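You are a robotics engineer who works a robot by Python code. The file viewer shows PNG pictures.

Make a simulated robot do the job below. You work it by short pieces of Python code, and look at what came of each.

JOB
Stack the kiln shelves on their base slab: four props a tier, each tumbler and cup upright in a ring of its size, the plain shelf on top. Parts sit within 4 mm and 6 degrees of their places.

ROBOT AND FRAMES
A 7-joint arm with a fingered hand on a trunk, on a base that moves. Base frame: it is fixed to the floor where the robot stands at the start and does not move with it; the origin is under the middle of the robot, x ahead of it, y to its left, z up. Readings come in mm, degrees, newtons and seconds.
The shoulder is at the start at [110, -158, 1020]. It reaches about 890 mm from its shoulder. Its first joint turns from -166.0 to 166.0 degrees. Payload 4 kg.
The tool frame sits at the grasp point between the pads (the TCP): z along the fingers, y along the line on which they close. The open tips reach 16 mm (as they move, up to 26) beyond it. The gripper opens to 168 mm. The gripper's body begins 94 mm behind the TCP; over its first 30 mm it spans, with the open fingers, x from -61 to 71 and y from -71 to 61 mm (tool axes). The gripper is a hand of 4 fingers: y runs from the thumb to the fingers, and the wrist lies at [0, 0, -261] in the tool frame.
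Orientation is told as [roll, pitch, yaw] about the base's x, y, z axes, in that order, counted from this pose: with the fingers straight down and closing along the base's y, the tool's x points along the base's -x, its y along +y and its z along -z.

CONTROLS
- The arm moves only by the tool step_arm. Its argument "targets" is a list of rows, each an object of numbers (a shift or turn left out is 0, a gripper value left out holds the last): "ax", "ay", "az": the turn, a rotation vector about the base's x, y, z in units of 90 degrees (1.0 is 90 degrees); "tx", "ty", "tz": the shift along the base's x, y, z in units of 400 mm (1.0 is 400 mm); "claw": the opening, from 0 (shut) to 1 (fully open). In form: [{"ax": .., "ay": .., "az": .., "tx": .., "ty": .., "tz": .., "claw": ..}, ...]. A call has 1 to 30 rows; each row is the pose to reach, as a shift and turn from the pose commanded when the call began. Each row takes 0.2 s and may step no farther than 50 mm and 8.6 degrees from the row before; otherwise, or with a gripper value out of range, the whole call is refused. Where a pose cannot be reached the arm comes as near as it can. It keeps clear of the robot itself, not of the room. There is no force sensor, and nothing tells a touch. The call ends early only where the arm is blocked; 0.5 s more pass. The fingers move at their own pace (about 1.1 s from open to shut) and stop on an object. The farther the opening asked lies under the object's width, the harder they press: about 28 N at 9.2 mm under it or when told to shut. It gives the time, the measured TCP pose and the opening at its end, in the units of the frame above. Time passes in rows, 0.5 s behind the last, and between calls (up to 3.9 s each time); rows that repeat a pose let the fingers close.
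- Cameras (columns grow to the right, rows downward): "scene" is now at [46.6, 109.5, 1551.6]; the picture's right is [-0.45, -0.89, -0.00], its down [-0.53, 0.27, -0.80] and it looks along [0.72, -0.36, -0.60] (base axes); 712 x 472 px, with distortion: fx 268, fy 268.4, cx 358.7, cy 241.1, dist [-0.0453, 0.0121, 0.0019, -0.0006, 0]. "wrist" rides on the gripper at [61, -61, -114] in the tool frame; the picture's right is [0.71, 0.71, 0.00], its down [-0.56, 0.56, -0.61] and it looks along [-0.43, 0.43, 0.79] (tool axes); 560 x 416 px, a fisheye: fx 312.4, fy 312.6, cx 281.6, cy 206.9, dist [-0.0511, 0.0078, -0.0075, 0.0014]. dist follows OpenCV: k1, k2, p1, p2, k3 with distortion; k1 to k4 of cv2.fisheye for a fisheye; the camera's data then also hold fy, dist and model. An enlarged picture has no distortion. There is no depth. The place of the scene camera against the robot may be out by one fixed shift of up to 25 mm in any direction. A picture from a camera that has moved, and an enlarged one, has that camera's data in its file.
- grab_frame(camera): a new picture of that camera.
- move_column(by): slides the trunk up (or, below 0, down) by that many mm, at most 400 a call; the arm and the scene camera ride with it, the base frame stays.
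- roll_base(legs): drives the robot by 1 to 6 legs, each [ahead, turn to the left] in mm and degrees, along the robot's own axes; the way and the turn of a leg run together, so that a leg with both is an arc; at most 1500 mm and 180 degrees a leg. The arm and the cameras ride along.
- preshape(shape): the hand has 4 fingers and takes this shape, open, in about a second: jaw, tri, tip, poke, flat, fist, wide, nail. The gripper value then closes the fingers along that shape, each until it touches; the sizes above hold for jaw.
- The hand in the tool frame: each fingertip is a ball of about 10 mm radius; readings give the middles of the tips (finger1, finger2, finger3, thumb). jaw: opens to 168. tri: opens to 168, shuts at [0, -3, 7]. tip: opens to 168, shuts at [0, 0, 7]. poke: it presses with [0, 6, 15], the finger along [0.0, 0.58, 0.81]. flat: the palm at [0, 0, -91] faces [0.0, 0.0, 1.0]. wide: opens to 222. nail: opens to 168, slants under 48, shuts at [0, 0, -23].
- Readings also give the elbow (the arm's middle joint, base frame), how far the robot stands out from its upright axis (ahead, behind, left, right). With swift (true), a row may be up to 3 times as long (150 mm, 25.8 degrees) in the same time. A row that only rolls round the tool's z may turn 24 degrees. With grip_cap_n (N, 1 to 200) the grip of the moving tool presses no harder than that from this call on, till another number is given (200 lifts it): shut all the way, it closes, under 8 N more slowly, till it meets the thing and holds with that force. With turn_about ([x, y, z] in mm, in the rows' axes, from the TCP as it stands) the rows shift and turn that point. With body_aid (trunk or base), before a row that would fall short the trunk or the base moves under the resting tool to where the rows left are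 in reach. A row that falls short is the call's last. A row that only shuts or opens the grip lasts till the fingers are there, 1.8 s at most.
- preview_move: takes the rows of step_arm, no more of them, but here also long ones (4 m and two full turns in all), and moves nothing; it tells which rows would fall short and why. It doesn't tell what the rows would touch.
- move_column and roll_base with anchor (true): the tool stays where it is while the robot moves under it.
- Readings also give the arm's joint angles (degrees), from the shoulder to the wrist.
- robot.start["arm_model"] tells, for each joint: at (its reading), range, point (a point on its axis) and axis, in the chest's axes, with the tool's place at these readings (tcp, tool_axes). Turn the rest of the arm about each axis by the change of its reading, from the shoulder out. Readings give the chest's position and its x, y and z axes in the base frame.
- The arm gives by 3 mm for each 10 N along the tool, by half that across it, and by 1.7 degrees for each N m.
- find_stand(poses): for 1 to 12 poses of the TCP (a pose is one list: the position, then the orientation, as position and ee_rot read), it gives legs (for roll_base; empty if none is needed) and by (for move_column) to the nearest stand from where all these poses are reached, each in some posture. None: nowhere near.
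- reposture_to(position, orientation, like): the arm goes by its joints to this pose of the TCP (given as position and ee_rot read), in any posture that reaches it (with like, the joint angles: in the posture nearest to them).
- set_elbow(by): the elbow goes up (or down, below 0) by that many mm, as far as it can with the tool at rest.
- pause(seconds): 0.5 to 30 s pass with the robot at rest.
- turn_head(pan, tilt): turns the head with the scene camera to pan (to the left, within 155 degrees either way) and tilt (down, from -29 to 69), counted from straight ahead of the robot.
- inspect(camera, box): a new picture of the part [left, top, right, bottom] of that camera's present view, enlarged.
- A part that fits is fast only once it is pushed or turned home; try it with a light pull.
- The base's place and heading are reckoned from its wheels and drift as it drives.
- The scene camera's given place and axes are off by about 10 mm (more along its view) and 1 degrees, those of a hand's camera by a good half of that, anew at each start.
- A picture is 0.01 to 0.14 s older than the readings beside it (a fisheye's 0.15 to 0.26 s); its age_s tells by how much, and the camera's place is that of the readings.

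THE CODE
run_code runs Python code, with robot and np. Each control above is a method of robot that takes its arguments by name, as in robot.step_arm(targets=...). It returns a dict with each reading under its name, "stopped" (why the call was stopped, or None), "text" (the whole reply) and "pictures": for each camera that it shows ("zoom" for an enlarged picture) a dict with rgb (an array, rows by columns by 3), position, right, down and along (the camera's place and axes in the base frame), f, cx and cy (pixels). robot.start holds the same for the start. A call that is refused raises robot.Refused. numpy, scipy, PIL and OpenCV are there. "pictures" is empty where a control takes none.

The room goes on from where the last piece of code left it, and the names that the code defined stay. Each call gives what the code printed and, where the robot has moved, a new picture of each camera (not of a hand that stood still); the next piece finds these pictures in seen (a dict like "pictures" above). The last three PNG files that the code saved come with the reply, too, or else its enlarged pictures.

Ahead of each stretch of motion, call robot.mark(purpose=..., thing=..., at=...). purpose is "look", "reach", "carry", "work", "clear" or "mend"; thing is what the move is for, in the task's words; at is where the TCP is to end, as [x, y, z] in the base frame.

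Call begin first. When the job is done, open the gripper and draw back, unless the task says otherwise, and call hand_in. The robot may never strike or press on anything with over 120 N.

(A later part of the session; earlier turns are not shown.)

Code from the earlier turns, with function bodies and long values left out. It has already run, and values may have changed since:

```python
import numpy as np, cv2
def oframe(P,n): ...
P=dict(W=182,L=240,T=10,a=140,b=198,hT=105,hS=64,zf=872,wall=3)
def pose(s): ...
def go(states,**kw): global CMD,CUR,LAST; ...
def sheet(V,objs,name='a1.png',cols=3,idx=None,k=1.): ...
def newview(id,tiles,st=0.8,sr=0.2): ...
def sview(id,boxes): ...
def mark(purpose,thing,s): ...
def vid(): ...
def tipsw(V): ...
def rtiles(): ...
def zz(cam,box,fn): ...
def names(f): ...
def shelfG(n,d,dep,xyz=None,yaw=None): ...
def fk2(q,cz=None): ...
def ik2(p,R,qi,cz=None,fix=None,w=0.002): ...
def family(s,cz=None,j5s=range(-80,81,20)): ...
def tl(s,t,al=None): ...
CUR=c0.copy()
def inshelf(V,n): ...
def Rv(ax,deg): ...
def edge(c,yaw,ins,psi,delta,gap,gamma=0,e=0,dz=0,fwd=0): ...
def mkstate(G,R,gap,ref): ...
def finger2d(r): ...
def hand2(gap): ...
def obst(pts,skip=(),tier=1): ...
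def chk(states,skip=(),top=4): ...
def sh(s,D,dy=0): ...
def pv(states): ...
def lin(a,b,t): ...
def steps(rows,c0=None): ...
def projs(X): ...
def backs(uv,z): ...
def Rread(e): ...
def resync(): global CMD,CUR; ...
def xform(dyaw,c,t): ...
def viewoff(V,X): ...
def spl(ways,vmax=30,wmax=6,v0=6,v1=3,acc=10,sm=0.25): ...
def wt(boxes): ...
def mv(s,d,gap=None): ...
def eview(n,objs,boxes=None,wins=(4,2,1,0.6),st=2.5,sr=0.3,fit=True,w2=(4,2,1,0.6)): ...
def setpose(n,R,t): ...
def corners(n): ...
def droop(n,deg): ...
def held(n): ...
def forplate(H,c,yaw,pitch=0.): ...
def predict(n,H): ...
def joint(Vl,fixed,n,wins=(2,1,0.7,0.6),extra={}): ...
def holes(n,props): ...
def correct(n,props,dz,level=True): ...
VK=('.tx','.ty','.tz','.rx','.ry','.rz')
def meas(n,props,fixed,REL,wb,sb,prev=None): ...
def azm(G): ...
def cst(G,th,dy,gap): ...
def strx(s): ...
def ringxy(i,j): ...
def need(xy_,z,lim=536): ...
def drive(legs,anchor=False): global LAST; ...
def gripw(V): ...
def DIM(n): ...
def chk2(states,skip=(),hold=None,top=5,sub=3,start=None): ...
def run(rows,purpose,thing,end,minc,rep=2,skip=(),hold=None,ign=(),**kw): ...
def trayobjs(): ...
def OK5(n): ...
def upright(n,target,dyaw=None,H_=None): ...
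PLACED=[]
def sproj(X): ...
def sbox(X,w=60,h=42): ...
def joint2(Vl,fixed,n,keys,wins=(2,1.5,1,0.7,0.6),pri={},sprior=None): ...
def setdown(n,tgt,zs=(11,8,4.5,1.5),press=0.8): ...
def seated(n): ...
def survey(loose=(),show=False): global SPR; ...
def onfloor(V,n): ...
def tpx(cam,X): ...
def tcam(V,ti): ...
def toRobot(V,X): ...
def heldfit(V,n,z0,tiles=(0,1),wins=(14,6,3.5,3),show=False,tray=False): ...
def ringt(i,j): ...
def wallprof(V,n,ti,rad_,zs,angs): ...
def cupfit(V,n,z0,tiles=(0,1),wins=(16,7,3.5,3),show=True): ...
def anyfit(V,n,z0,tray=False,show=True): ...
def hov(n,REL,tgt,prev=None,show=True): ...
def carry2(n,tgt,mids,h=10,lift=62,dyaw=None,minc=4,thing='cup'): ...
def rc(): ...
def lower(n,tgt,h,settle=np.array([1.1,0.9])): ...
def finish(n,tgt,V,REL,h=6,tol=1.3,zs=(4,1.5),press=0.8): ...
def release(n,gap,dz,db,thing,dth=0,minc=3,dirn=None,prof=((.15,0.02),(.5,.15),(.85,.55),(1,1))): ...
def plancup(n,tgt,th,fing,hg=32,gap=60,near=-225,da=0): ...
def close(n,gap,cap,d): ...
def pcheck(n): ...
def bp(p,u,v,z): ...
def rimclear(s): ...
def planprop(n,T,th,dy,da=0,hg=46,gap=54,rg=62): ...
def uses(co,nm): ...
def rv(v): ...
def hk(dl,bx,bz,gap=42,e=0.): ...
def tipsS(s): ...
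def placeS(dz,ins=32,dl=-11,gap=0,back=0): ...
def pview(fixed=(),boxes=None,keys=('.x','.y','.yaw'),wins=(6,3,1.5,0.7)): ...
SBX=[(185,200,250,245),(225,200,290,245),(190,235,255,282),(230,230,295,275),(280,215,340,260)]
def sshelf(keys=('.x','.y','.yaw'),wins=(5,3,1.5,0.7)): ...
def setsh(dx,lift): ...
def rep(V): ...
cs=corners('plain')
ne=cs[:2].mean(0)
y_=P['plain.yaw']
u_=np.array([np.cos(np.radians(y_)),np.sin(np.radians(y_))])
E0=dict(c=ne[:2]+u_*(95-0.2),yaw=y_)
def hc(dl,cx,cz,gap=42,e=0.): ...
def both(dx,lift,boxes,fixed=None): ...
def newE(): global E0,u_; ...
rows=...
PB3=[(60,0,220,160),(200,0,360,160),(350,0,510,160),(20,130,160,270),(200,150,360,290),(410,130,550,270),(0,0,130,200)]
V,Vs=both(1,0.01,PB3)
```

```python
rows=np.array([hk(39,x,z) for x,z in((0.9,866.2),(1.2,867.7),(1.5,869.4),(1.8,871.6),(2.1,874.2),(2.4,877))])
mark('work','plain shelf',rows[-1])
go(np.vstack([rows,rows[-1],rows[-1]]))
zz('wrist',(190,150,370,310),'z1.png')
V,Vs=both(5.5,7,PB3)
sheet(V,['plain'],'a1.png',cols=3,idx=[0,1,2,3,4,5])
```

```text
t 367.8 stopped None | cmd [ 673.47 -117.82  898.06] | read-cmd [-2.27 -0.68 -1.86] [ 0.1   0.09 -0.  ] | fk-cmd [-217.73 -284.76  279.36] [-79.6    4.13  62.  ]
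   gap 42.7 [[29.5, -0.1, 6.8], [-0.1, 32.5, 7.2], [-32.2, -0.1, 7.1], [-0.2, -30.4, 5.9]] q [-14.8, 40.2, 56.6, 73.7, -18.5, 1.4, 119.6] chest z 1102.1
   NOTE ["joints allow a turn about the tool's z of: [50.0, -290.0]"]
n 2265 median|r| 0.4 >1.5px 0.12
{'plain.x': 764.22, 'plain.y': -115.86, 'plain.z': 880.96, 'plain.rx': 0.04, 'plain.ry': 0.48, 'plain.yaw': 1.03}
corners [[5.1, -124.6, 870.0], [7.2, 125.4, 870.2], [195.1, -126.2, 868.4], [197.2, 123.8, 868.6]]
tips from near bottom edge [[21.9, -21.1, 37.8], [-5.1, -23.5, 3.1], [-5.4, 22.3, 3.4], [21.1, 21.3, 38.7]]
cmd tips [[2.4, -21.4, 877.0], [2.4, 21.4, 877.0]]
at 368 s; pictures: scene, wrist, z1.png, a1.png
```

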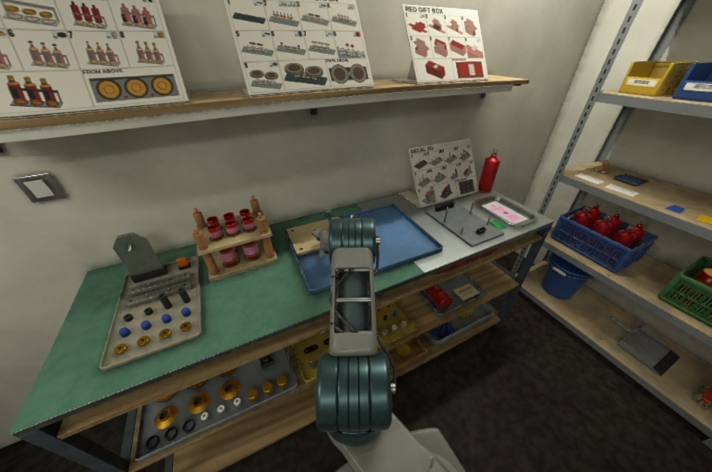

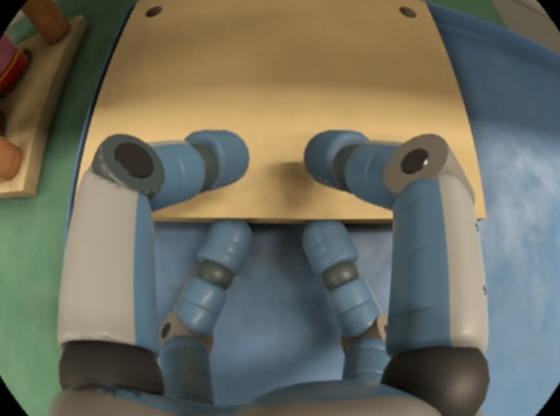

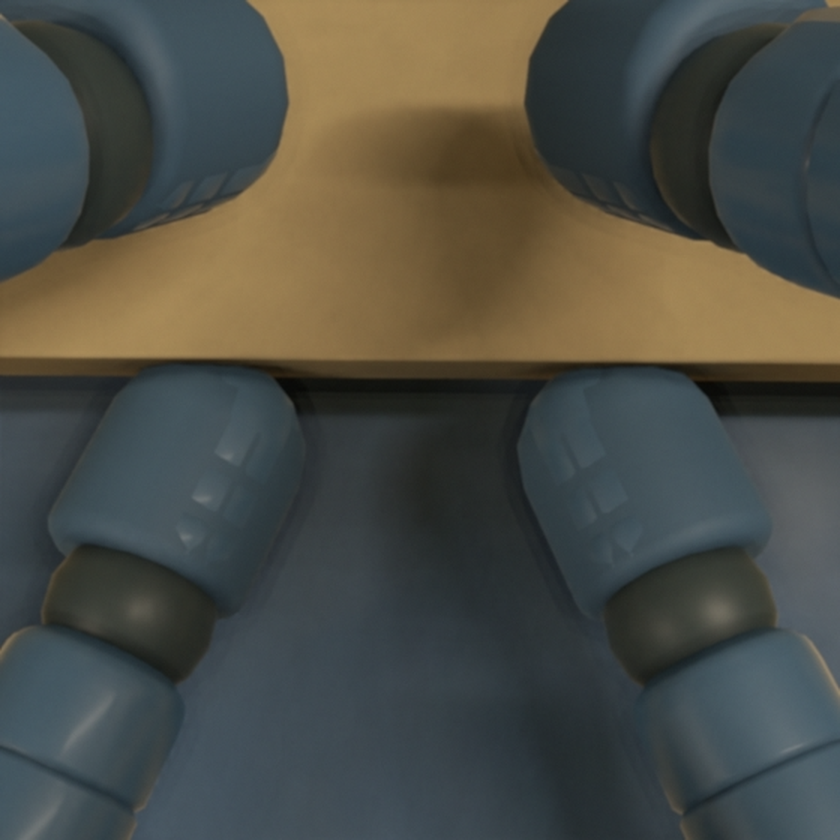

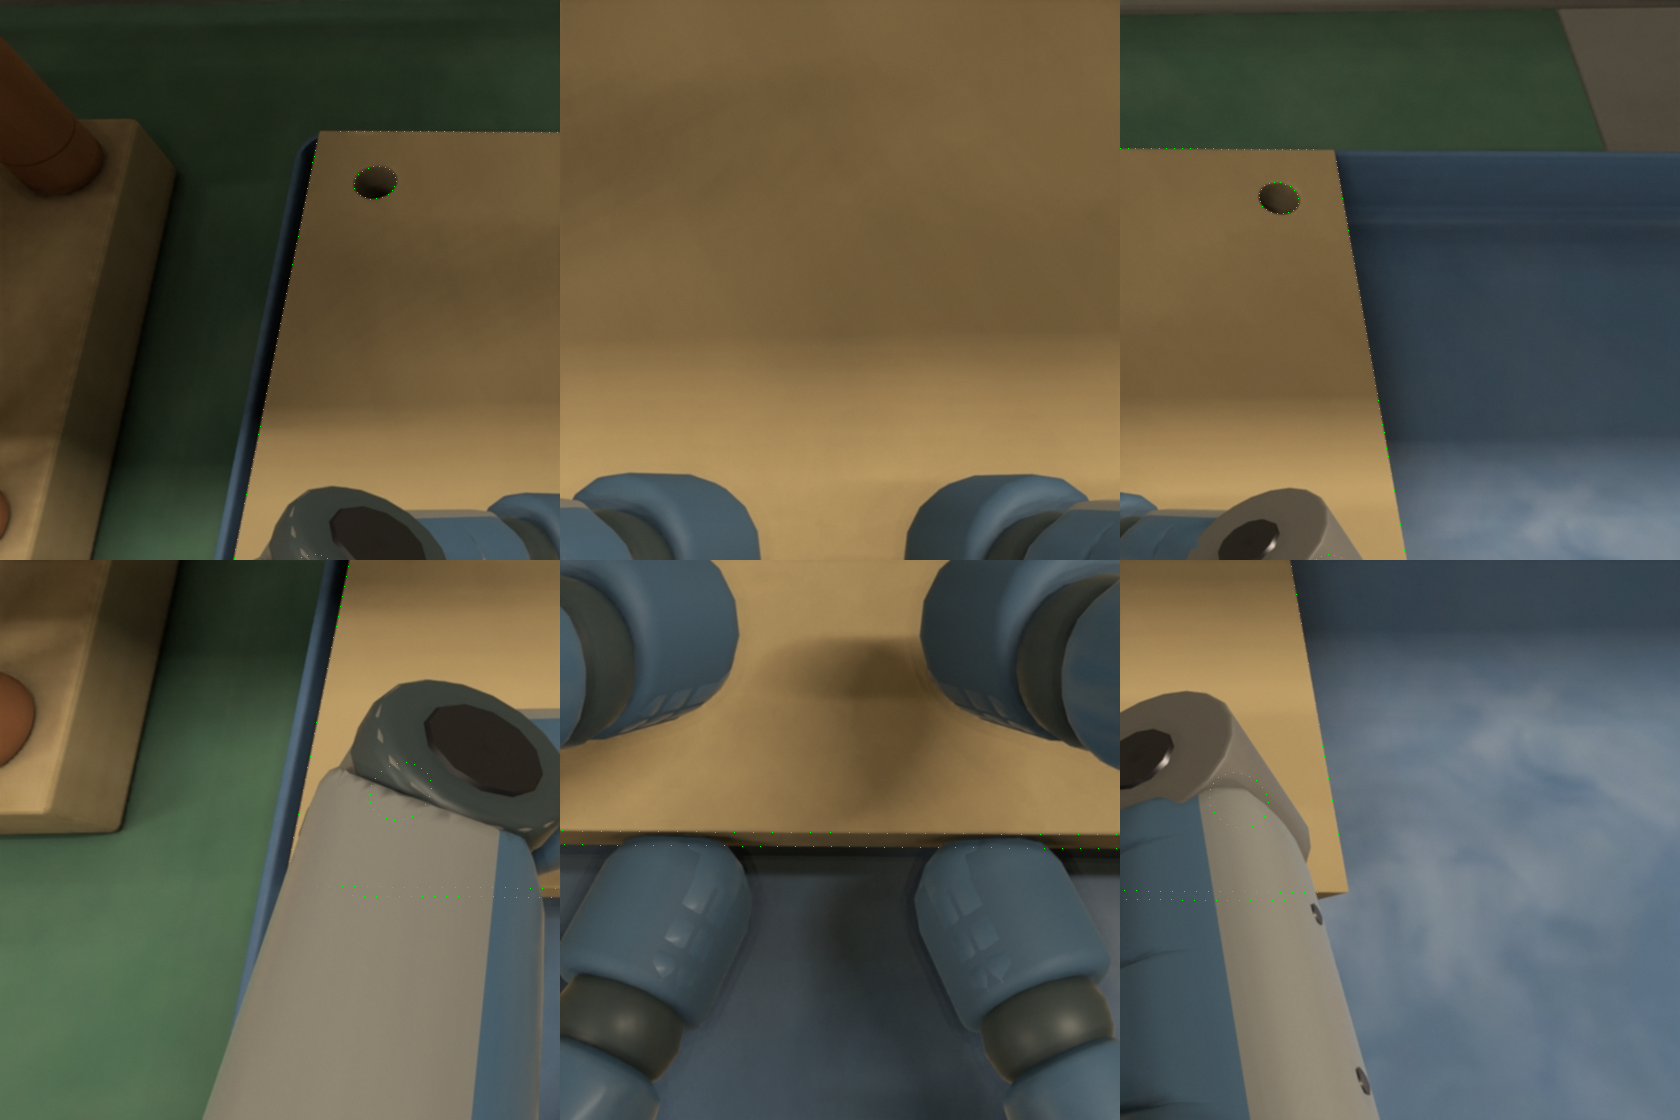

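```python
newE();t_=tipsS(CUR);print(t_.round(1));x0=t_[1:3,0].mean();e0=t_[1:3,1].mean()
rows=np.array([hk(d_,x0+dx,z,e=e0) for d_,dx,z in((37.5,.4,879.5),(35,.8,882),(32,1.2,884.5),(29,1.6,887),(26,2,889),(23,2.4,891),(20,2.8,893),(17,3.2,895),(14,3.6,896.5),(11,4,898))])
print(steps(rows),pv(rows))
mark('work','plain shelf',rows[-1])
go(np.vstack([rows,rows[-1],rows[-1]]))
zz('wrist',(170,110,390,330),'z1.png');zz('scene',(280,210,350,270),'z2.png');
```

```text
[[ 23.4 -21.6 910.3]
 [ -3.5 -21.8 877. ]
 [ -3.9  21.  877. ]
 [ 23.1  21.2 910.3]]
(np.float64(2.9085781980042666), np.float64(3.0000000000000644)) every row is in reach
t 370.4 stopped None | cmd [ 666.65 -118.01  920.37] | read-cmd [-1.25 -1.09 -1.47] [-0.01  0.31  0.07] | fk-cmd [-179.59 -244.16  308.67] [-105.22  -11.87   20.47]
   gap 43.2 [[29.5, -0.1, 6.8], [-0.2, 29.5, 6.9], [-28.9, -0.1, 6.2], [-0.2, -30.4, 5.9]] q [-19.3, 52.1, 65.0, 82.3, -39.4, -36.8, 101.9] chest z 1100.7
   NOTE ["joints allow a turn about the tool's z of: [70.0, -290.0]"]
at 370 s; pictures: scene, wrist, z1.png, z2.png
```

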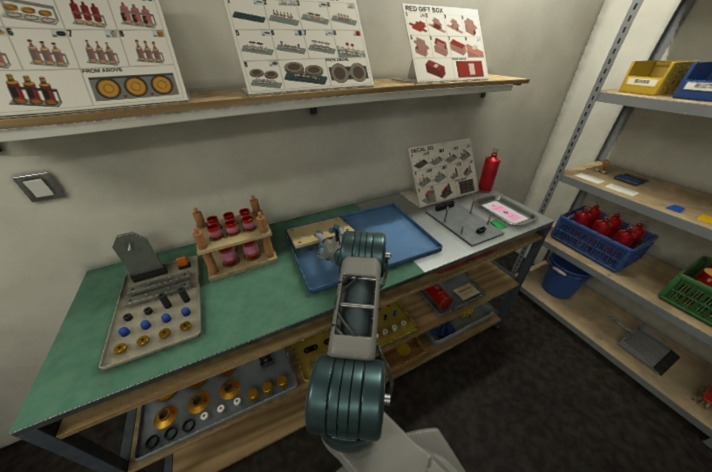

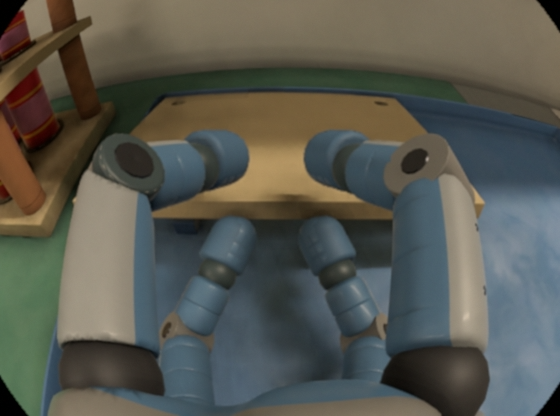

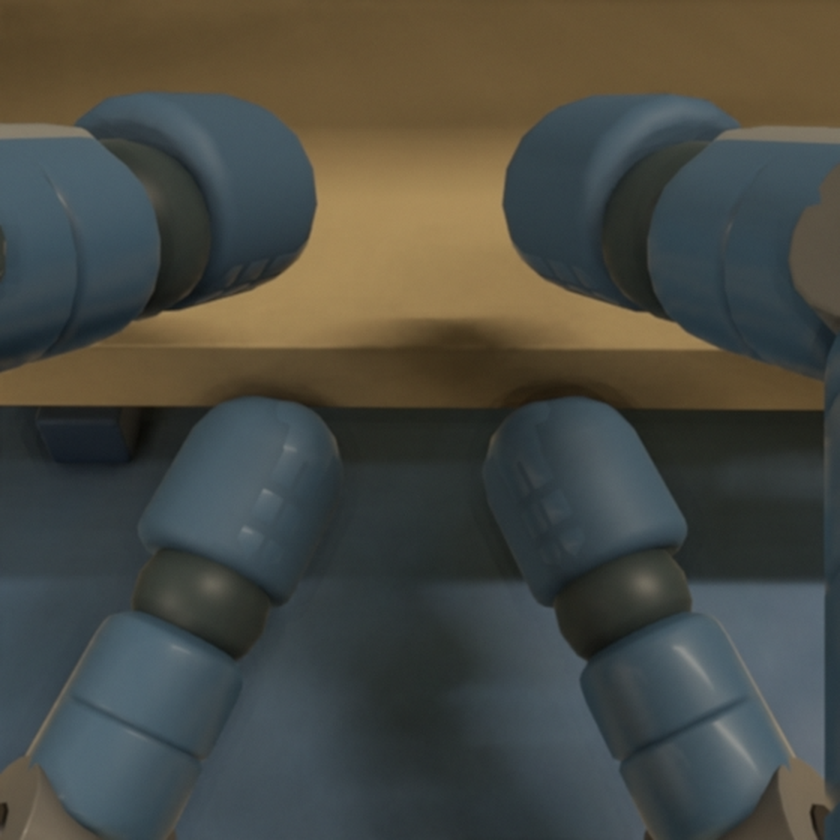

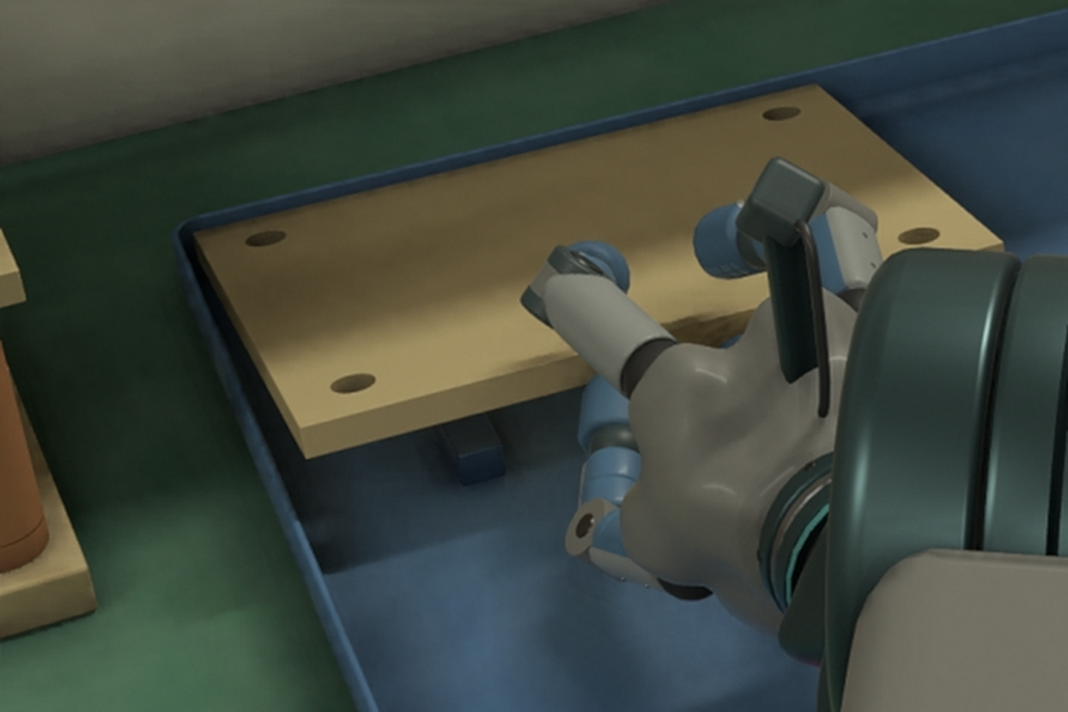

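```python
PB4=[(120,50,260,170),(210,50,350,170),(320,50,460,170),(40,140,180,260),(200,150,360,280),(400,140,540,260),(0,40,140,240)]
V,Vs=both(5,27,PB4)
sheet(V,['plain'],'a1.png',cols=3,idx=[0,1,2,3,4,5]);sheet(Vs,['plain'],'a2.png',cols=2,idx=[4,5])
tw=tipsw(V);q=(tw[:,:2]-E0['c'])@Rv([0,0,1],E0['yaw'])[:2,:2];print('tips',np.c_[q+[95,0],tw[:,2]].round(1).tolist())
zz('wrist',(195,190,275,270),'z1.png');
```

```text
n 2595 median|r| 0.41 >1.5px 0.12
{'plain.x': 770.18, 'plain.y': -116.02, 'plain.z': 892.39, 'plain.rx': -0.07, 'plain.ry': 11.84, 'plain.yaw': 0.84}
corners [[5.3, -125.0, 900.3], [6.1, 125.0, 900.7], [191.2, -125.5, 861.3], [192.1, 124.5, 861.7]]
tips from near bottom edge [[-4.9, -20.8, 39.4], [-4.2, -20.8, -2.5], [-5.0, 20.4, -2.0], [-5.9, 21.6, 39.7]]
cmd tips [[0.3, -21.8, 898.0], [0.3, 21.0, 898.0]]
tips [[8.9, -20.9, 940.0], [1.0, -20.8, 898.8], [0.4, 20.4, 899.6], [8.1, 21.6, 940.6]]
at 370 s; pictures: a1.png, a2.png, z1.png
```

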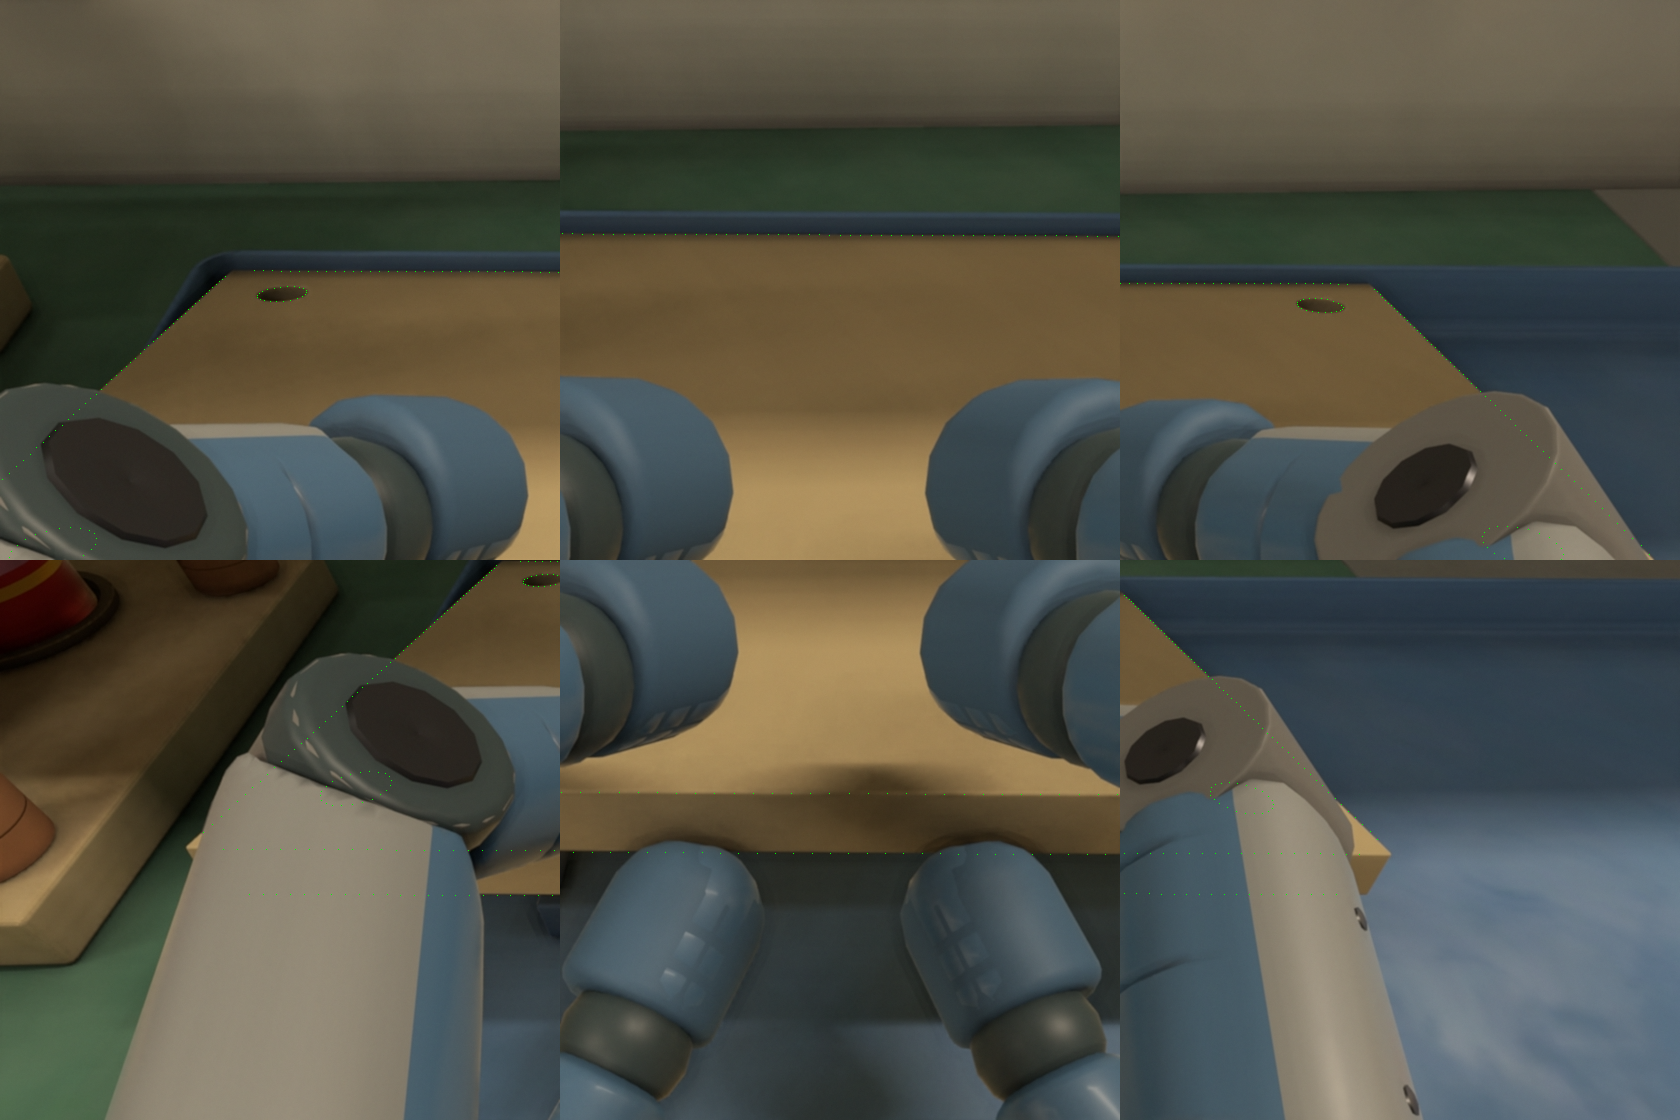

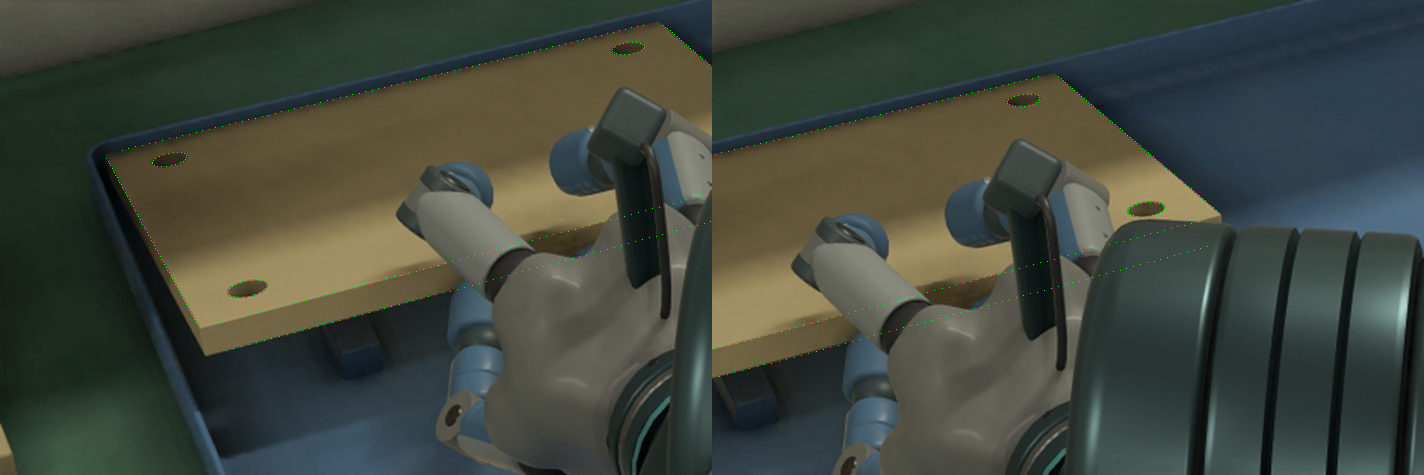

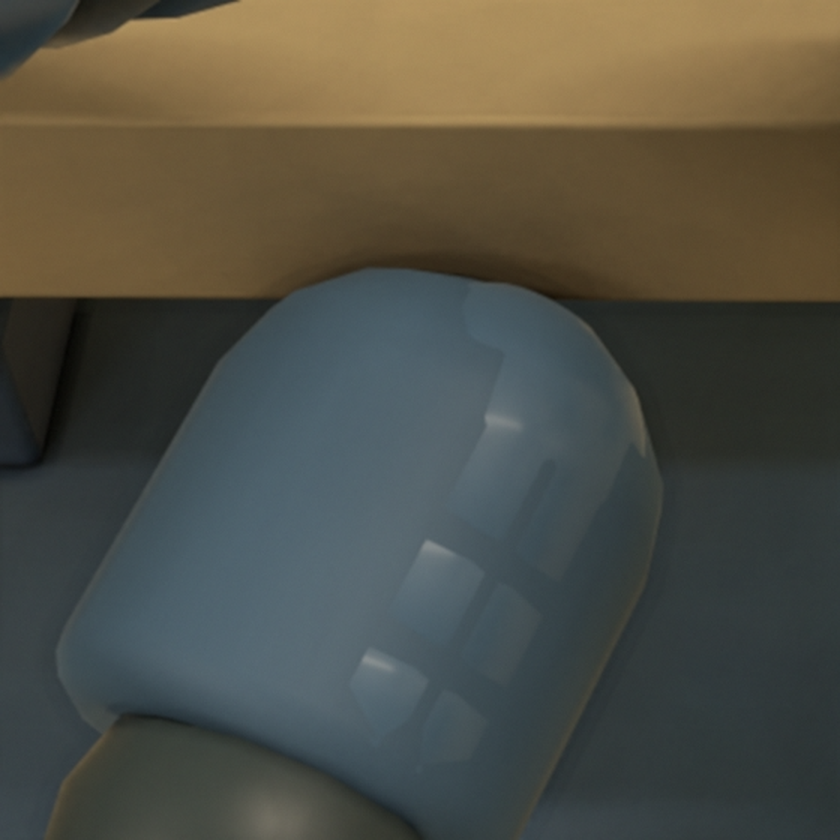

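```python
RS=oframe(P,'plain')[0].copy();S00=CUR.copy()
def tipW(s,i,r_=None):
    p,R=pose(s);r_=s[6]/2+9.3 if r_ is None else r_;return np.array([[r_,0,7],[0,r_,7],[-r_,0,7],[0,-r_,7]])[i]@R.T+p
def about(s,piv,rho,psi,d=(0,0,0),pit=0.):
    M_=RS@Rv([0,0,1],psi)@Rv([1,0,0],rho)@Rv([0,1,0],pit)@RS.T
    return mkstate(piv+M_@(s[:3]-piv)+RS@np.array(d,float),M_@pose(s)[1],s[6],s)
pA=tipW(S00,1)+RS@[4.4,-1,2.4]
rows=np.array([about(S00,pA,-a,-b,(c,0,0)) for a,b,c in((2.5,0,.15),(5.3,.3,.3),(7.6,1.2,.45),(8.7,3.2,.6),(9,5.6,.7),(9,8,.8),(9,10.3,.9),(9,12.5,1),(9,14.5,1.1))])
for s in rows[[2,5,8]]: print(((tipW(s,2)-tipW(S00,2))@RS).round(1),((tipW(s,1)-tipW(S00,1))@RS).round(1),((tipW(s,0)-pA)@RS).round(1))
print(steps(rows),pv(rows),chk2(rows,skip=('plain',),top=2))
mark('work','plain shelf',rows[-1])
go(np.vstack([rows,rows[-1],rows[-1]]))
zz('wrist',(170,110,390,330),'z1.png');zz('scene',(280,210,350,270),'z2.png');
```

```text
[ 1.4 -0.6 -5.8] [ 0.5 -0.2 -0.1] [-4.4  6.6 39.9]
[ 6.8 -0.7 -6.8] [ 0.9  0.2 -0.1] [-3.2  8.  39.8]
[12.  -1.2 -6.8] [ 1.4  0.7 -0.1] [-1.9  8.4 39.8]
(np.float64(1.495900719980945), np.float64(2.8160223874010755)) every row is in reach [('floor', (5.6, 8)), ('ring', (130.1, 8))]
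t 372.7 stopped None | cmd [ 673.41 -113.08  915.12] | read-cmd [-2.91 -0.12 -0.32] [0.57 0.08 0.19] | fk-cmd [-121.54 -304.94  309.57] [-83.13  16.11  12.61]
   gap 42.5 [[29.5, -0.1, 6.8], [0.1, 30.6, 6.6], [-29.8, 0.0, 6.5], [-0.2, -30.4, 5.9]] q [-29.9, 51.3, 64.3, 81.7, -7.9, -44.9, 117.0] chest z 1100.7
   NOTE ["joints allow a turn about the tool's z of: [50.0, -320.0]"]
at 373 s; pictures: scene, wrist, z1.png, z2.png
```

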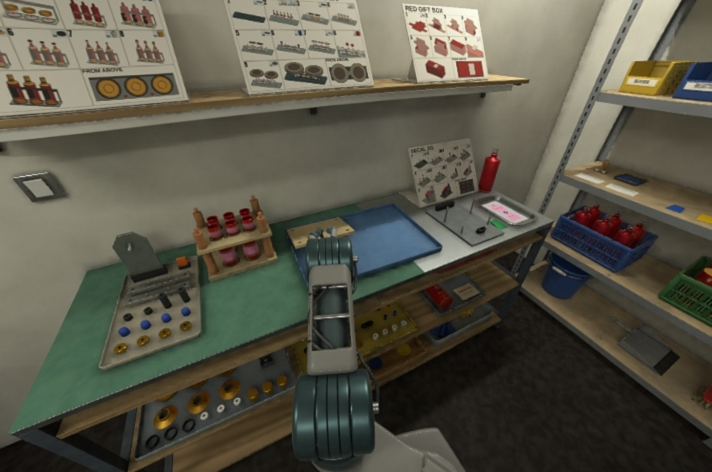

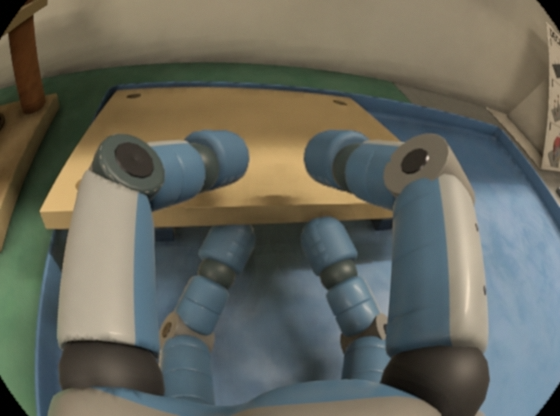

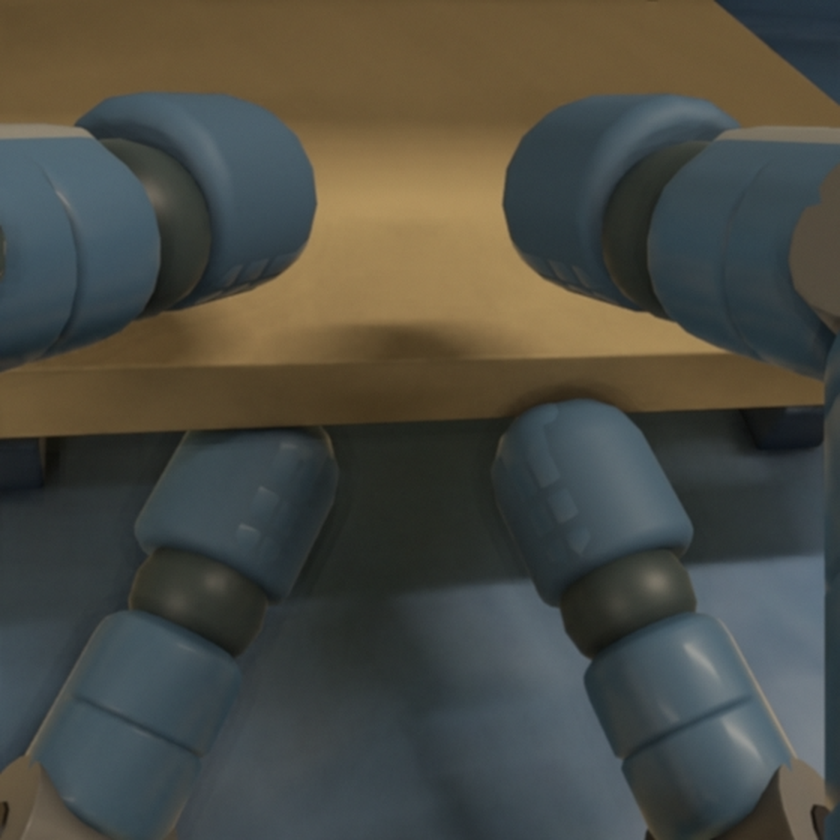

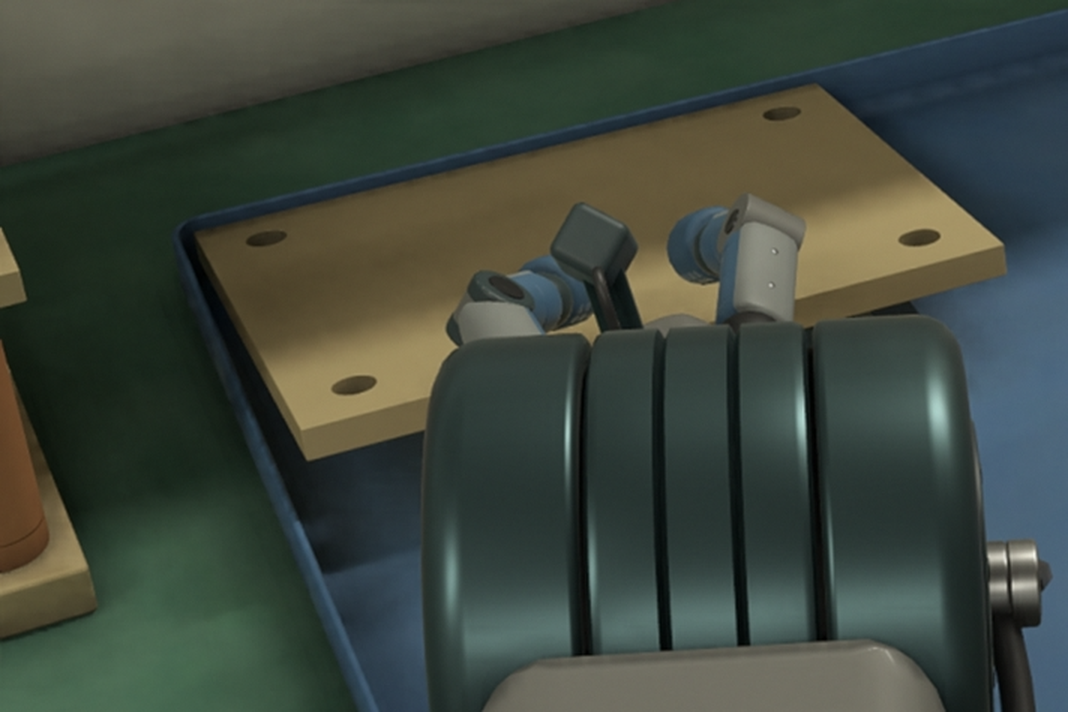

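```python
def again(boxes):
    V=newview(vid(),wt(boxes),st=3,sr=0.3);Vs=sview(vid().replace('vw','vs'),SBX+[(310,210,370,255)])
    for k in VK: P[Vs['id']+k]=P['vs145'+k]
    joint([V,Vs],['ring','slab','T1','T2','T3']+PLACED,'plain',wins=(3,2.5,2,1,0.7));rep(V)
    return V,Vs
PB5=[(70,50,210,170),(180,50,320,170),(290,60,430,180),(20,140,160,260),(200,150,360,280),(330,150,450,260),(0,30,120,220)]
V,Vs=again(PB5)
sheet(V,['plain'],'a1.png',cols=3,idx=[0,1,2,3,4,5])
```

```text
n 2340 median|r| 0.38 >1.5px 0.12
{'plain.x': 770.36, 'plain.y': -116.14, 'plain.z': 891.85, 'plain.rx': -0.06, 'plain.ry': 11.62, 'plain.yaw': 0.84}
corners [[5.4, -125.1, 899.3], [6.3, 124.9, 899.8], [191.5, -125.7, 861.1], [192.4, 124.3, 861.5]]
tips from near bottom edge [[-3.6, -15.3, 39.6], [-5.2, -22.8, -2.2], [5.1, 18.2, -8.6], [5.9, 25.6, 33.2]]
at 373 s; pictures: a1.png
```

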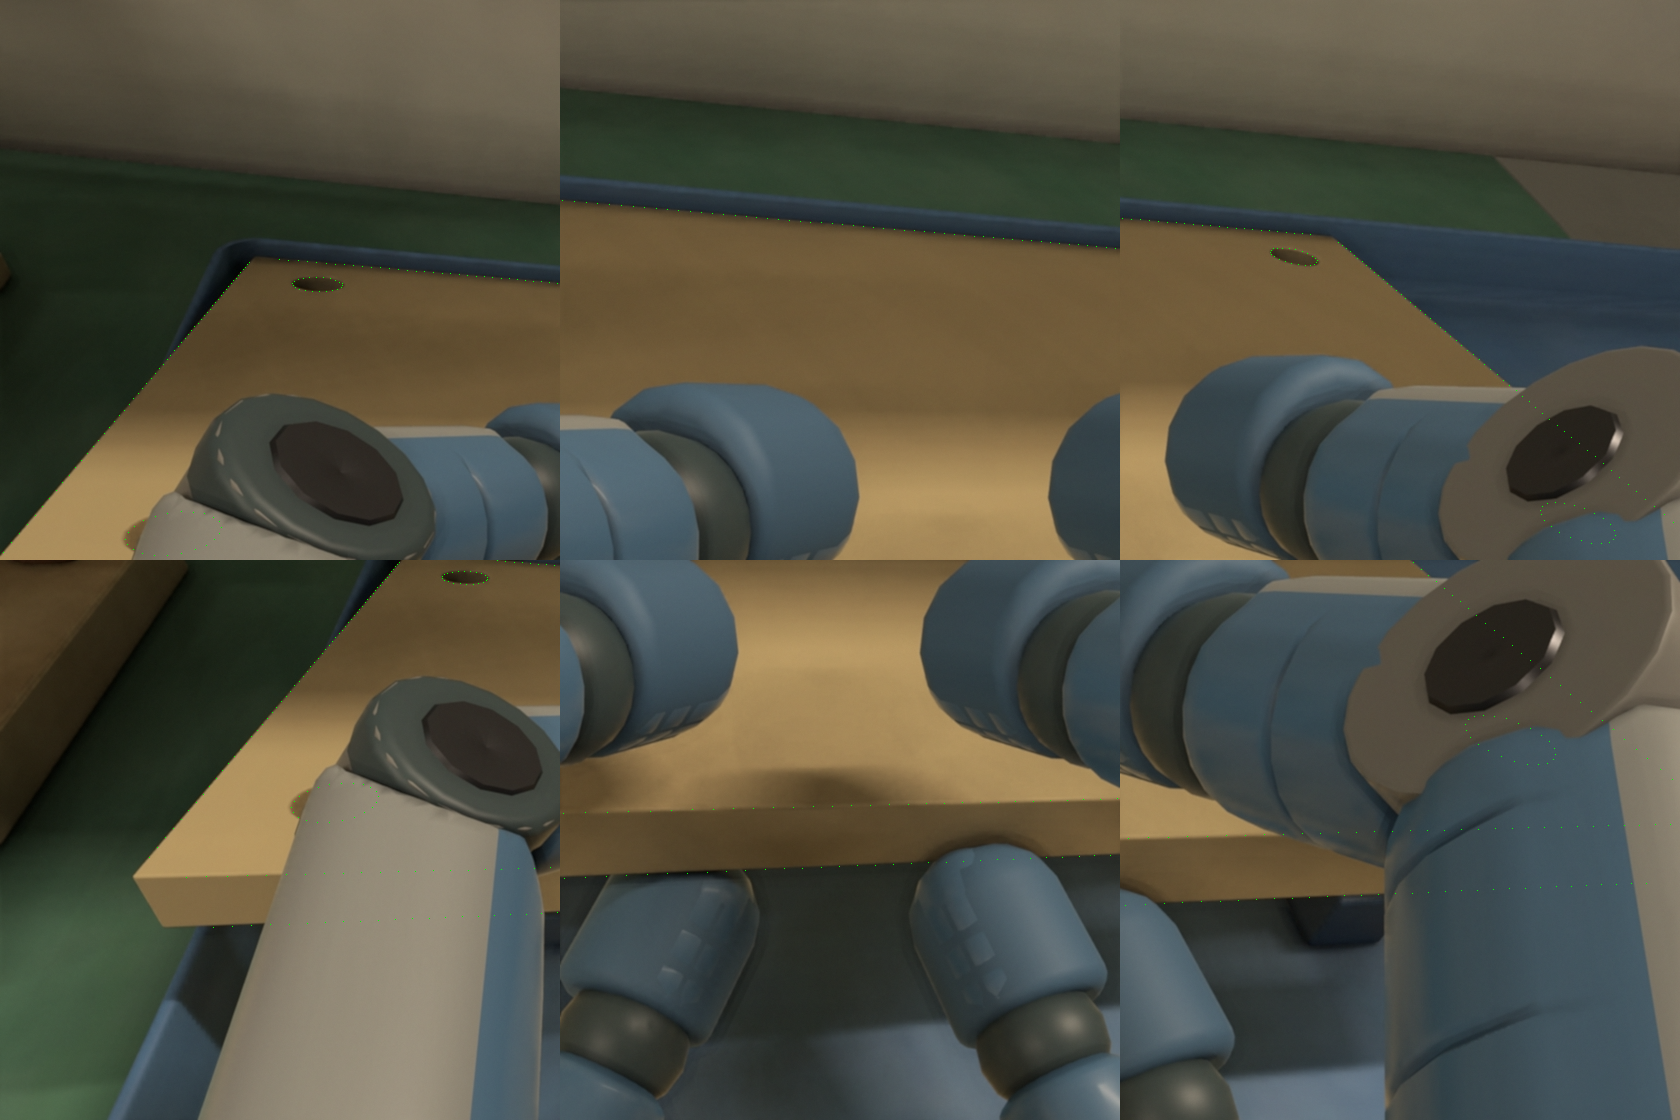

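```python
S1_=CUR.copy();pA=tipW(S1_,1)+RS@[4.4,-1,2.4]
r1=about(S1_,pA,3.0,-1.5,(0.6,0,0))
pB=tipW(r1,2)+RS@[-3,1.5,6.2]
rows=[r1]+[about(r1,pB,a,b,(c,0,0)) for a,b,c in((2.8,0,.3),(5.8,.3,.6),(8.4,1.5,.9),(9.4,4.5,1.1),(9.5,8,1.3),(9.3,11.5,1.5),(8.3,14.5,1.7),(6,16,1.9))]
rows=np.array(rows);m0=np.array([[-5.2,-22.8,-2.2],[5.1,18.2,-8.6]])
for s in rows: print((m0[0]+(tipW(s,1)-tipW(S1_,1))@RS).round(1),(m0[1]+(tipW(s,2)-tipW(S1_,2))@RS).round(1),s[3:6].round(1))
print(steps(rows),pv(rows),chk2(rows,skip=('plain',),top=2))
mark('work','plain shelf',rows[-1])
go(np.vstack([rows,rows[-1],rows[-1]]))
zz('wrist',(170,110,390,330),'z1.png');V,Vs=again(PB4)
```

```text
[ -4.6 -22.6  -2.1] [ 6.8 18.5 -6.4] [ -15.2   78.7 -230.8]
[ -4.3 -22.4  -4.2] [ 7.1 18.8 -6.5] [ -15.2   77.9 -233.5]
[ -3.7 -22.2  -6.4] [ 7.4 19.1 -6.5] [ -14.9   77.1 -236.1]
[ -2.6 -22.1  -8.3] [ 7.7 19.5 -6.5] [ -13.6   76.3 -237.6]
[ -0.2 -22.3  -9.1] [ 7.9 19.7 -6.6] [ -10.5   75.9 -236.1]
[  2.6 -22.5  -9.1] [ 8.1 19.9 -6.6] [  -6.9   75.8 -233.3]
[  5.4 -22.6  -9. ] [ 8.3 20.1 -6.6] [  -3.3   75.8 -230.3]
[  7.9 -22.7  -8.3] [ 8.6 20.1 -6.5] [  -0.2   76.  -226.9]
[  9.3 -22.9  -6.6] [ 8.8 20.  -6.5] [   1.2   76.6 -223.5]
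(np.float64(1.9994774867844114), np.float64(3.5057078537539152)) every row is in reach [('floor', (6.6, 0)), ('ring', (130.1, 0))]
t 375.4 stopped None | cmd [ 682.08 -117.07  912.7 ] | read-cmd [-1.78 -0.63 -0.5 ] [ 0.02  0.02 -0.1 ] | fk-cmd [-181.8  -258.84  306.5 ] [-102.96   -9.28   24.65]
   gap 42.8 [[29.5, -0.1, 6.8], [0.1, 30.6, 6.6], [-30.8, -0.5, 6.8], [-0.2, -30.4, 5.9]] q [-18.5, 49.3, 66.1, 78.0, -34.9, -33.3, 106.4] chest z 1100.7
   NOTE ["joints allow a turn about the tool's z of: [60.0, -280.0]"]
n 2509 median|r| 0.39 >1.5px 0.12
{'plain.x': 770.77, 'plain.y': -116.06, 'plain.z': 891.95, 'plain.rx': -0.04, 'plain.ry': 11.5, 'plain.yaw': 0.79}
corners [[5.7, -124.9, 899.2], [6.8, 125.1, 899.7], [191.9, -125.7, 861.4], [192.9, 124.3, 861.9]]
tips from near bottom edge [[12.0, -19.8, 35.9], [10.4, -21.1, -6.6], [10.3, 22.8, -6.8], [10.8, 22.6, 36.0]]
at 375 s; pictures: scene, wrist, z1.png
```

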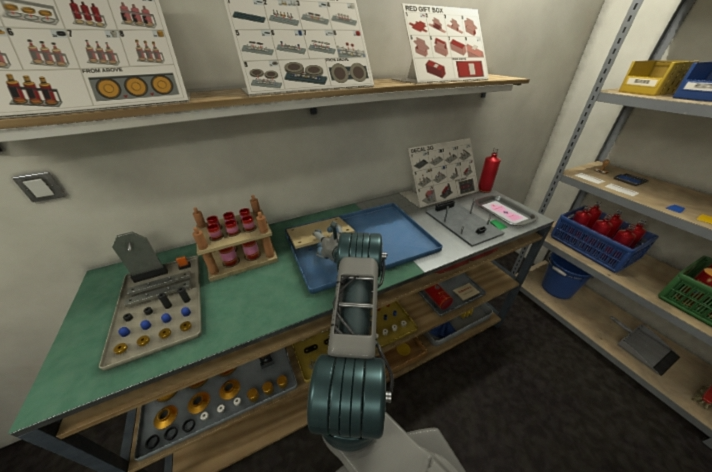

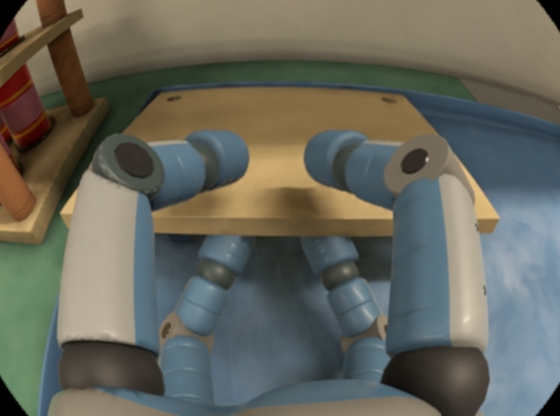

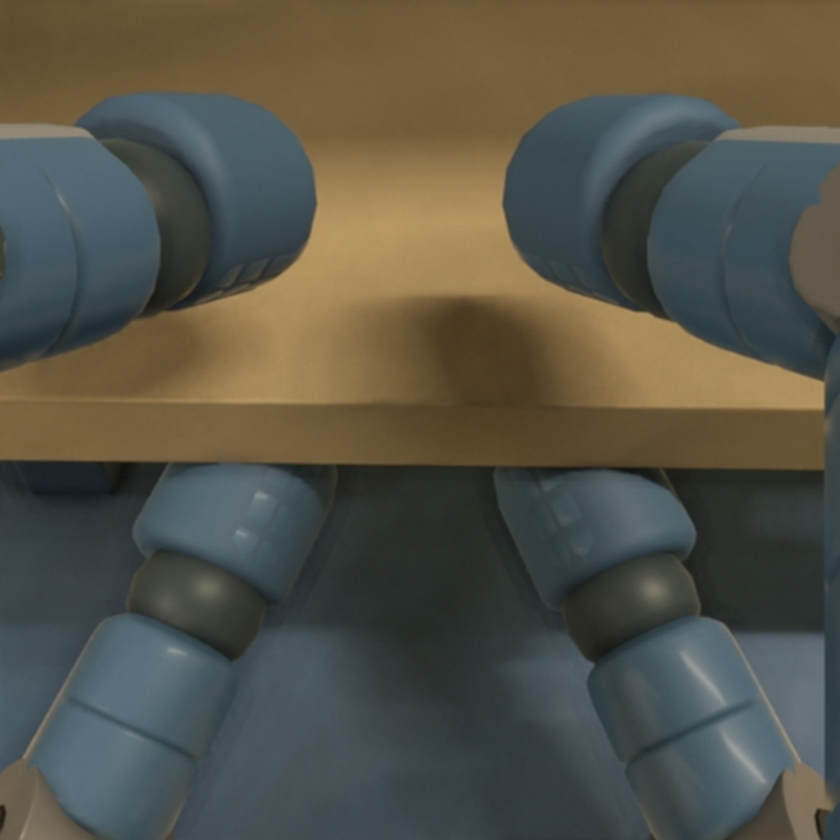

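```python
s0=CUR.copy();rows=np.array([mv(s0,np.r_[u_*d_,-0.08*d_]) for d_ in(2,5,8.5,11)])
print(pv(rows),chk2(rows,skip=('plain',),top=1))
mark('reach','plain shelf',mv(s0,np.r_[u_*22,0]))
go(np.vstack([rows,rows[-1],rows[-1]]))
PB6=[(110,40,250,170),(210,40,350,170),(320,40,460,170),(30,150,170,280),(200,170,360,300),(410,150,550,280),(0,40,140,240)]
P['plain.x']+=2;V,Vs=again(PB6);sheet(V,['plain'],'a1.png',cols=3,idx=[0,1,2,3,4,5])
```

```text
every row is in reach [('floor', (12.0, 3))]
t 376.8 stopped None | cmd [ 693.07 -116.88  911.82] | read-cmd [-1.57 -3.22 -1.12] [ 0.1   0.11 -0.17] | fk-cmd [-185.54 -269.29  306.4 ] [-102.7    -7.91   24.74]
   gap 42.5 [[29.5, -0.1, 6.8], [0.1, 30.6, 6.6], [-29.8, -0.5, 7.0], [-0.2, -30.4, 5.9]] q [-17.4, 47.2, 67.4, 74.9, -33.1, -32.4, 108.4] chest z 1100.7
   NOTE ["joints allow a turn about the tool's z of: [60.0, -290.0]"]
n 2454 median|r| 0.4 >1.5px 0.12
{'plain.x': 771.02, 'plain.y': -116.06, 'plain.z': 892.55, 'plain.rx': -0.04, 'plain.ry': 12.16, 'plain.yaw': 0.8}
corners [[6.1, -125.0, 900.9], [7.1, 125.0, 901.5], [191.8, -125.6, 860.9], [192.8, 124.4, 861.5]]
tips from near bottom edge [[21.4, -21.2, 35.5], [20.3, -22.5, -7.0], [20.4, 20.6, -6.6], [20.2, 21.2, 35.5]]
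at 377 s; pictures: scene, wrist, a1.png
```

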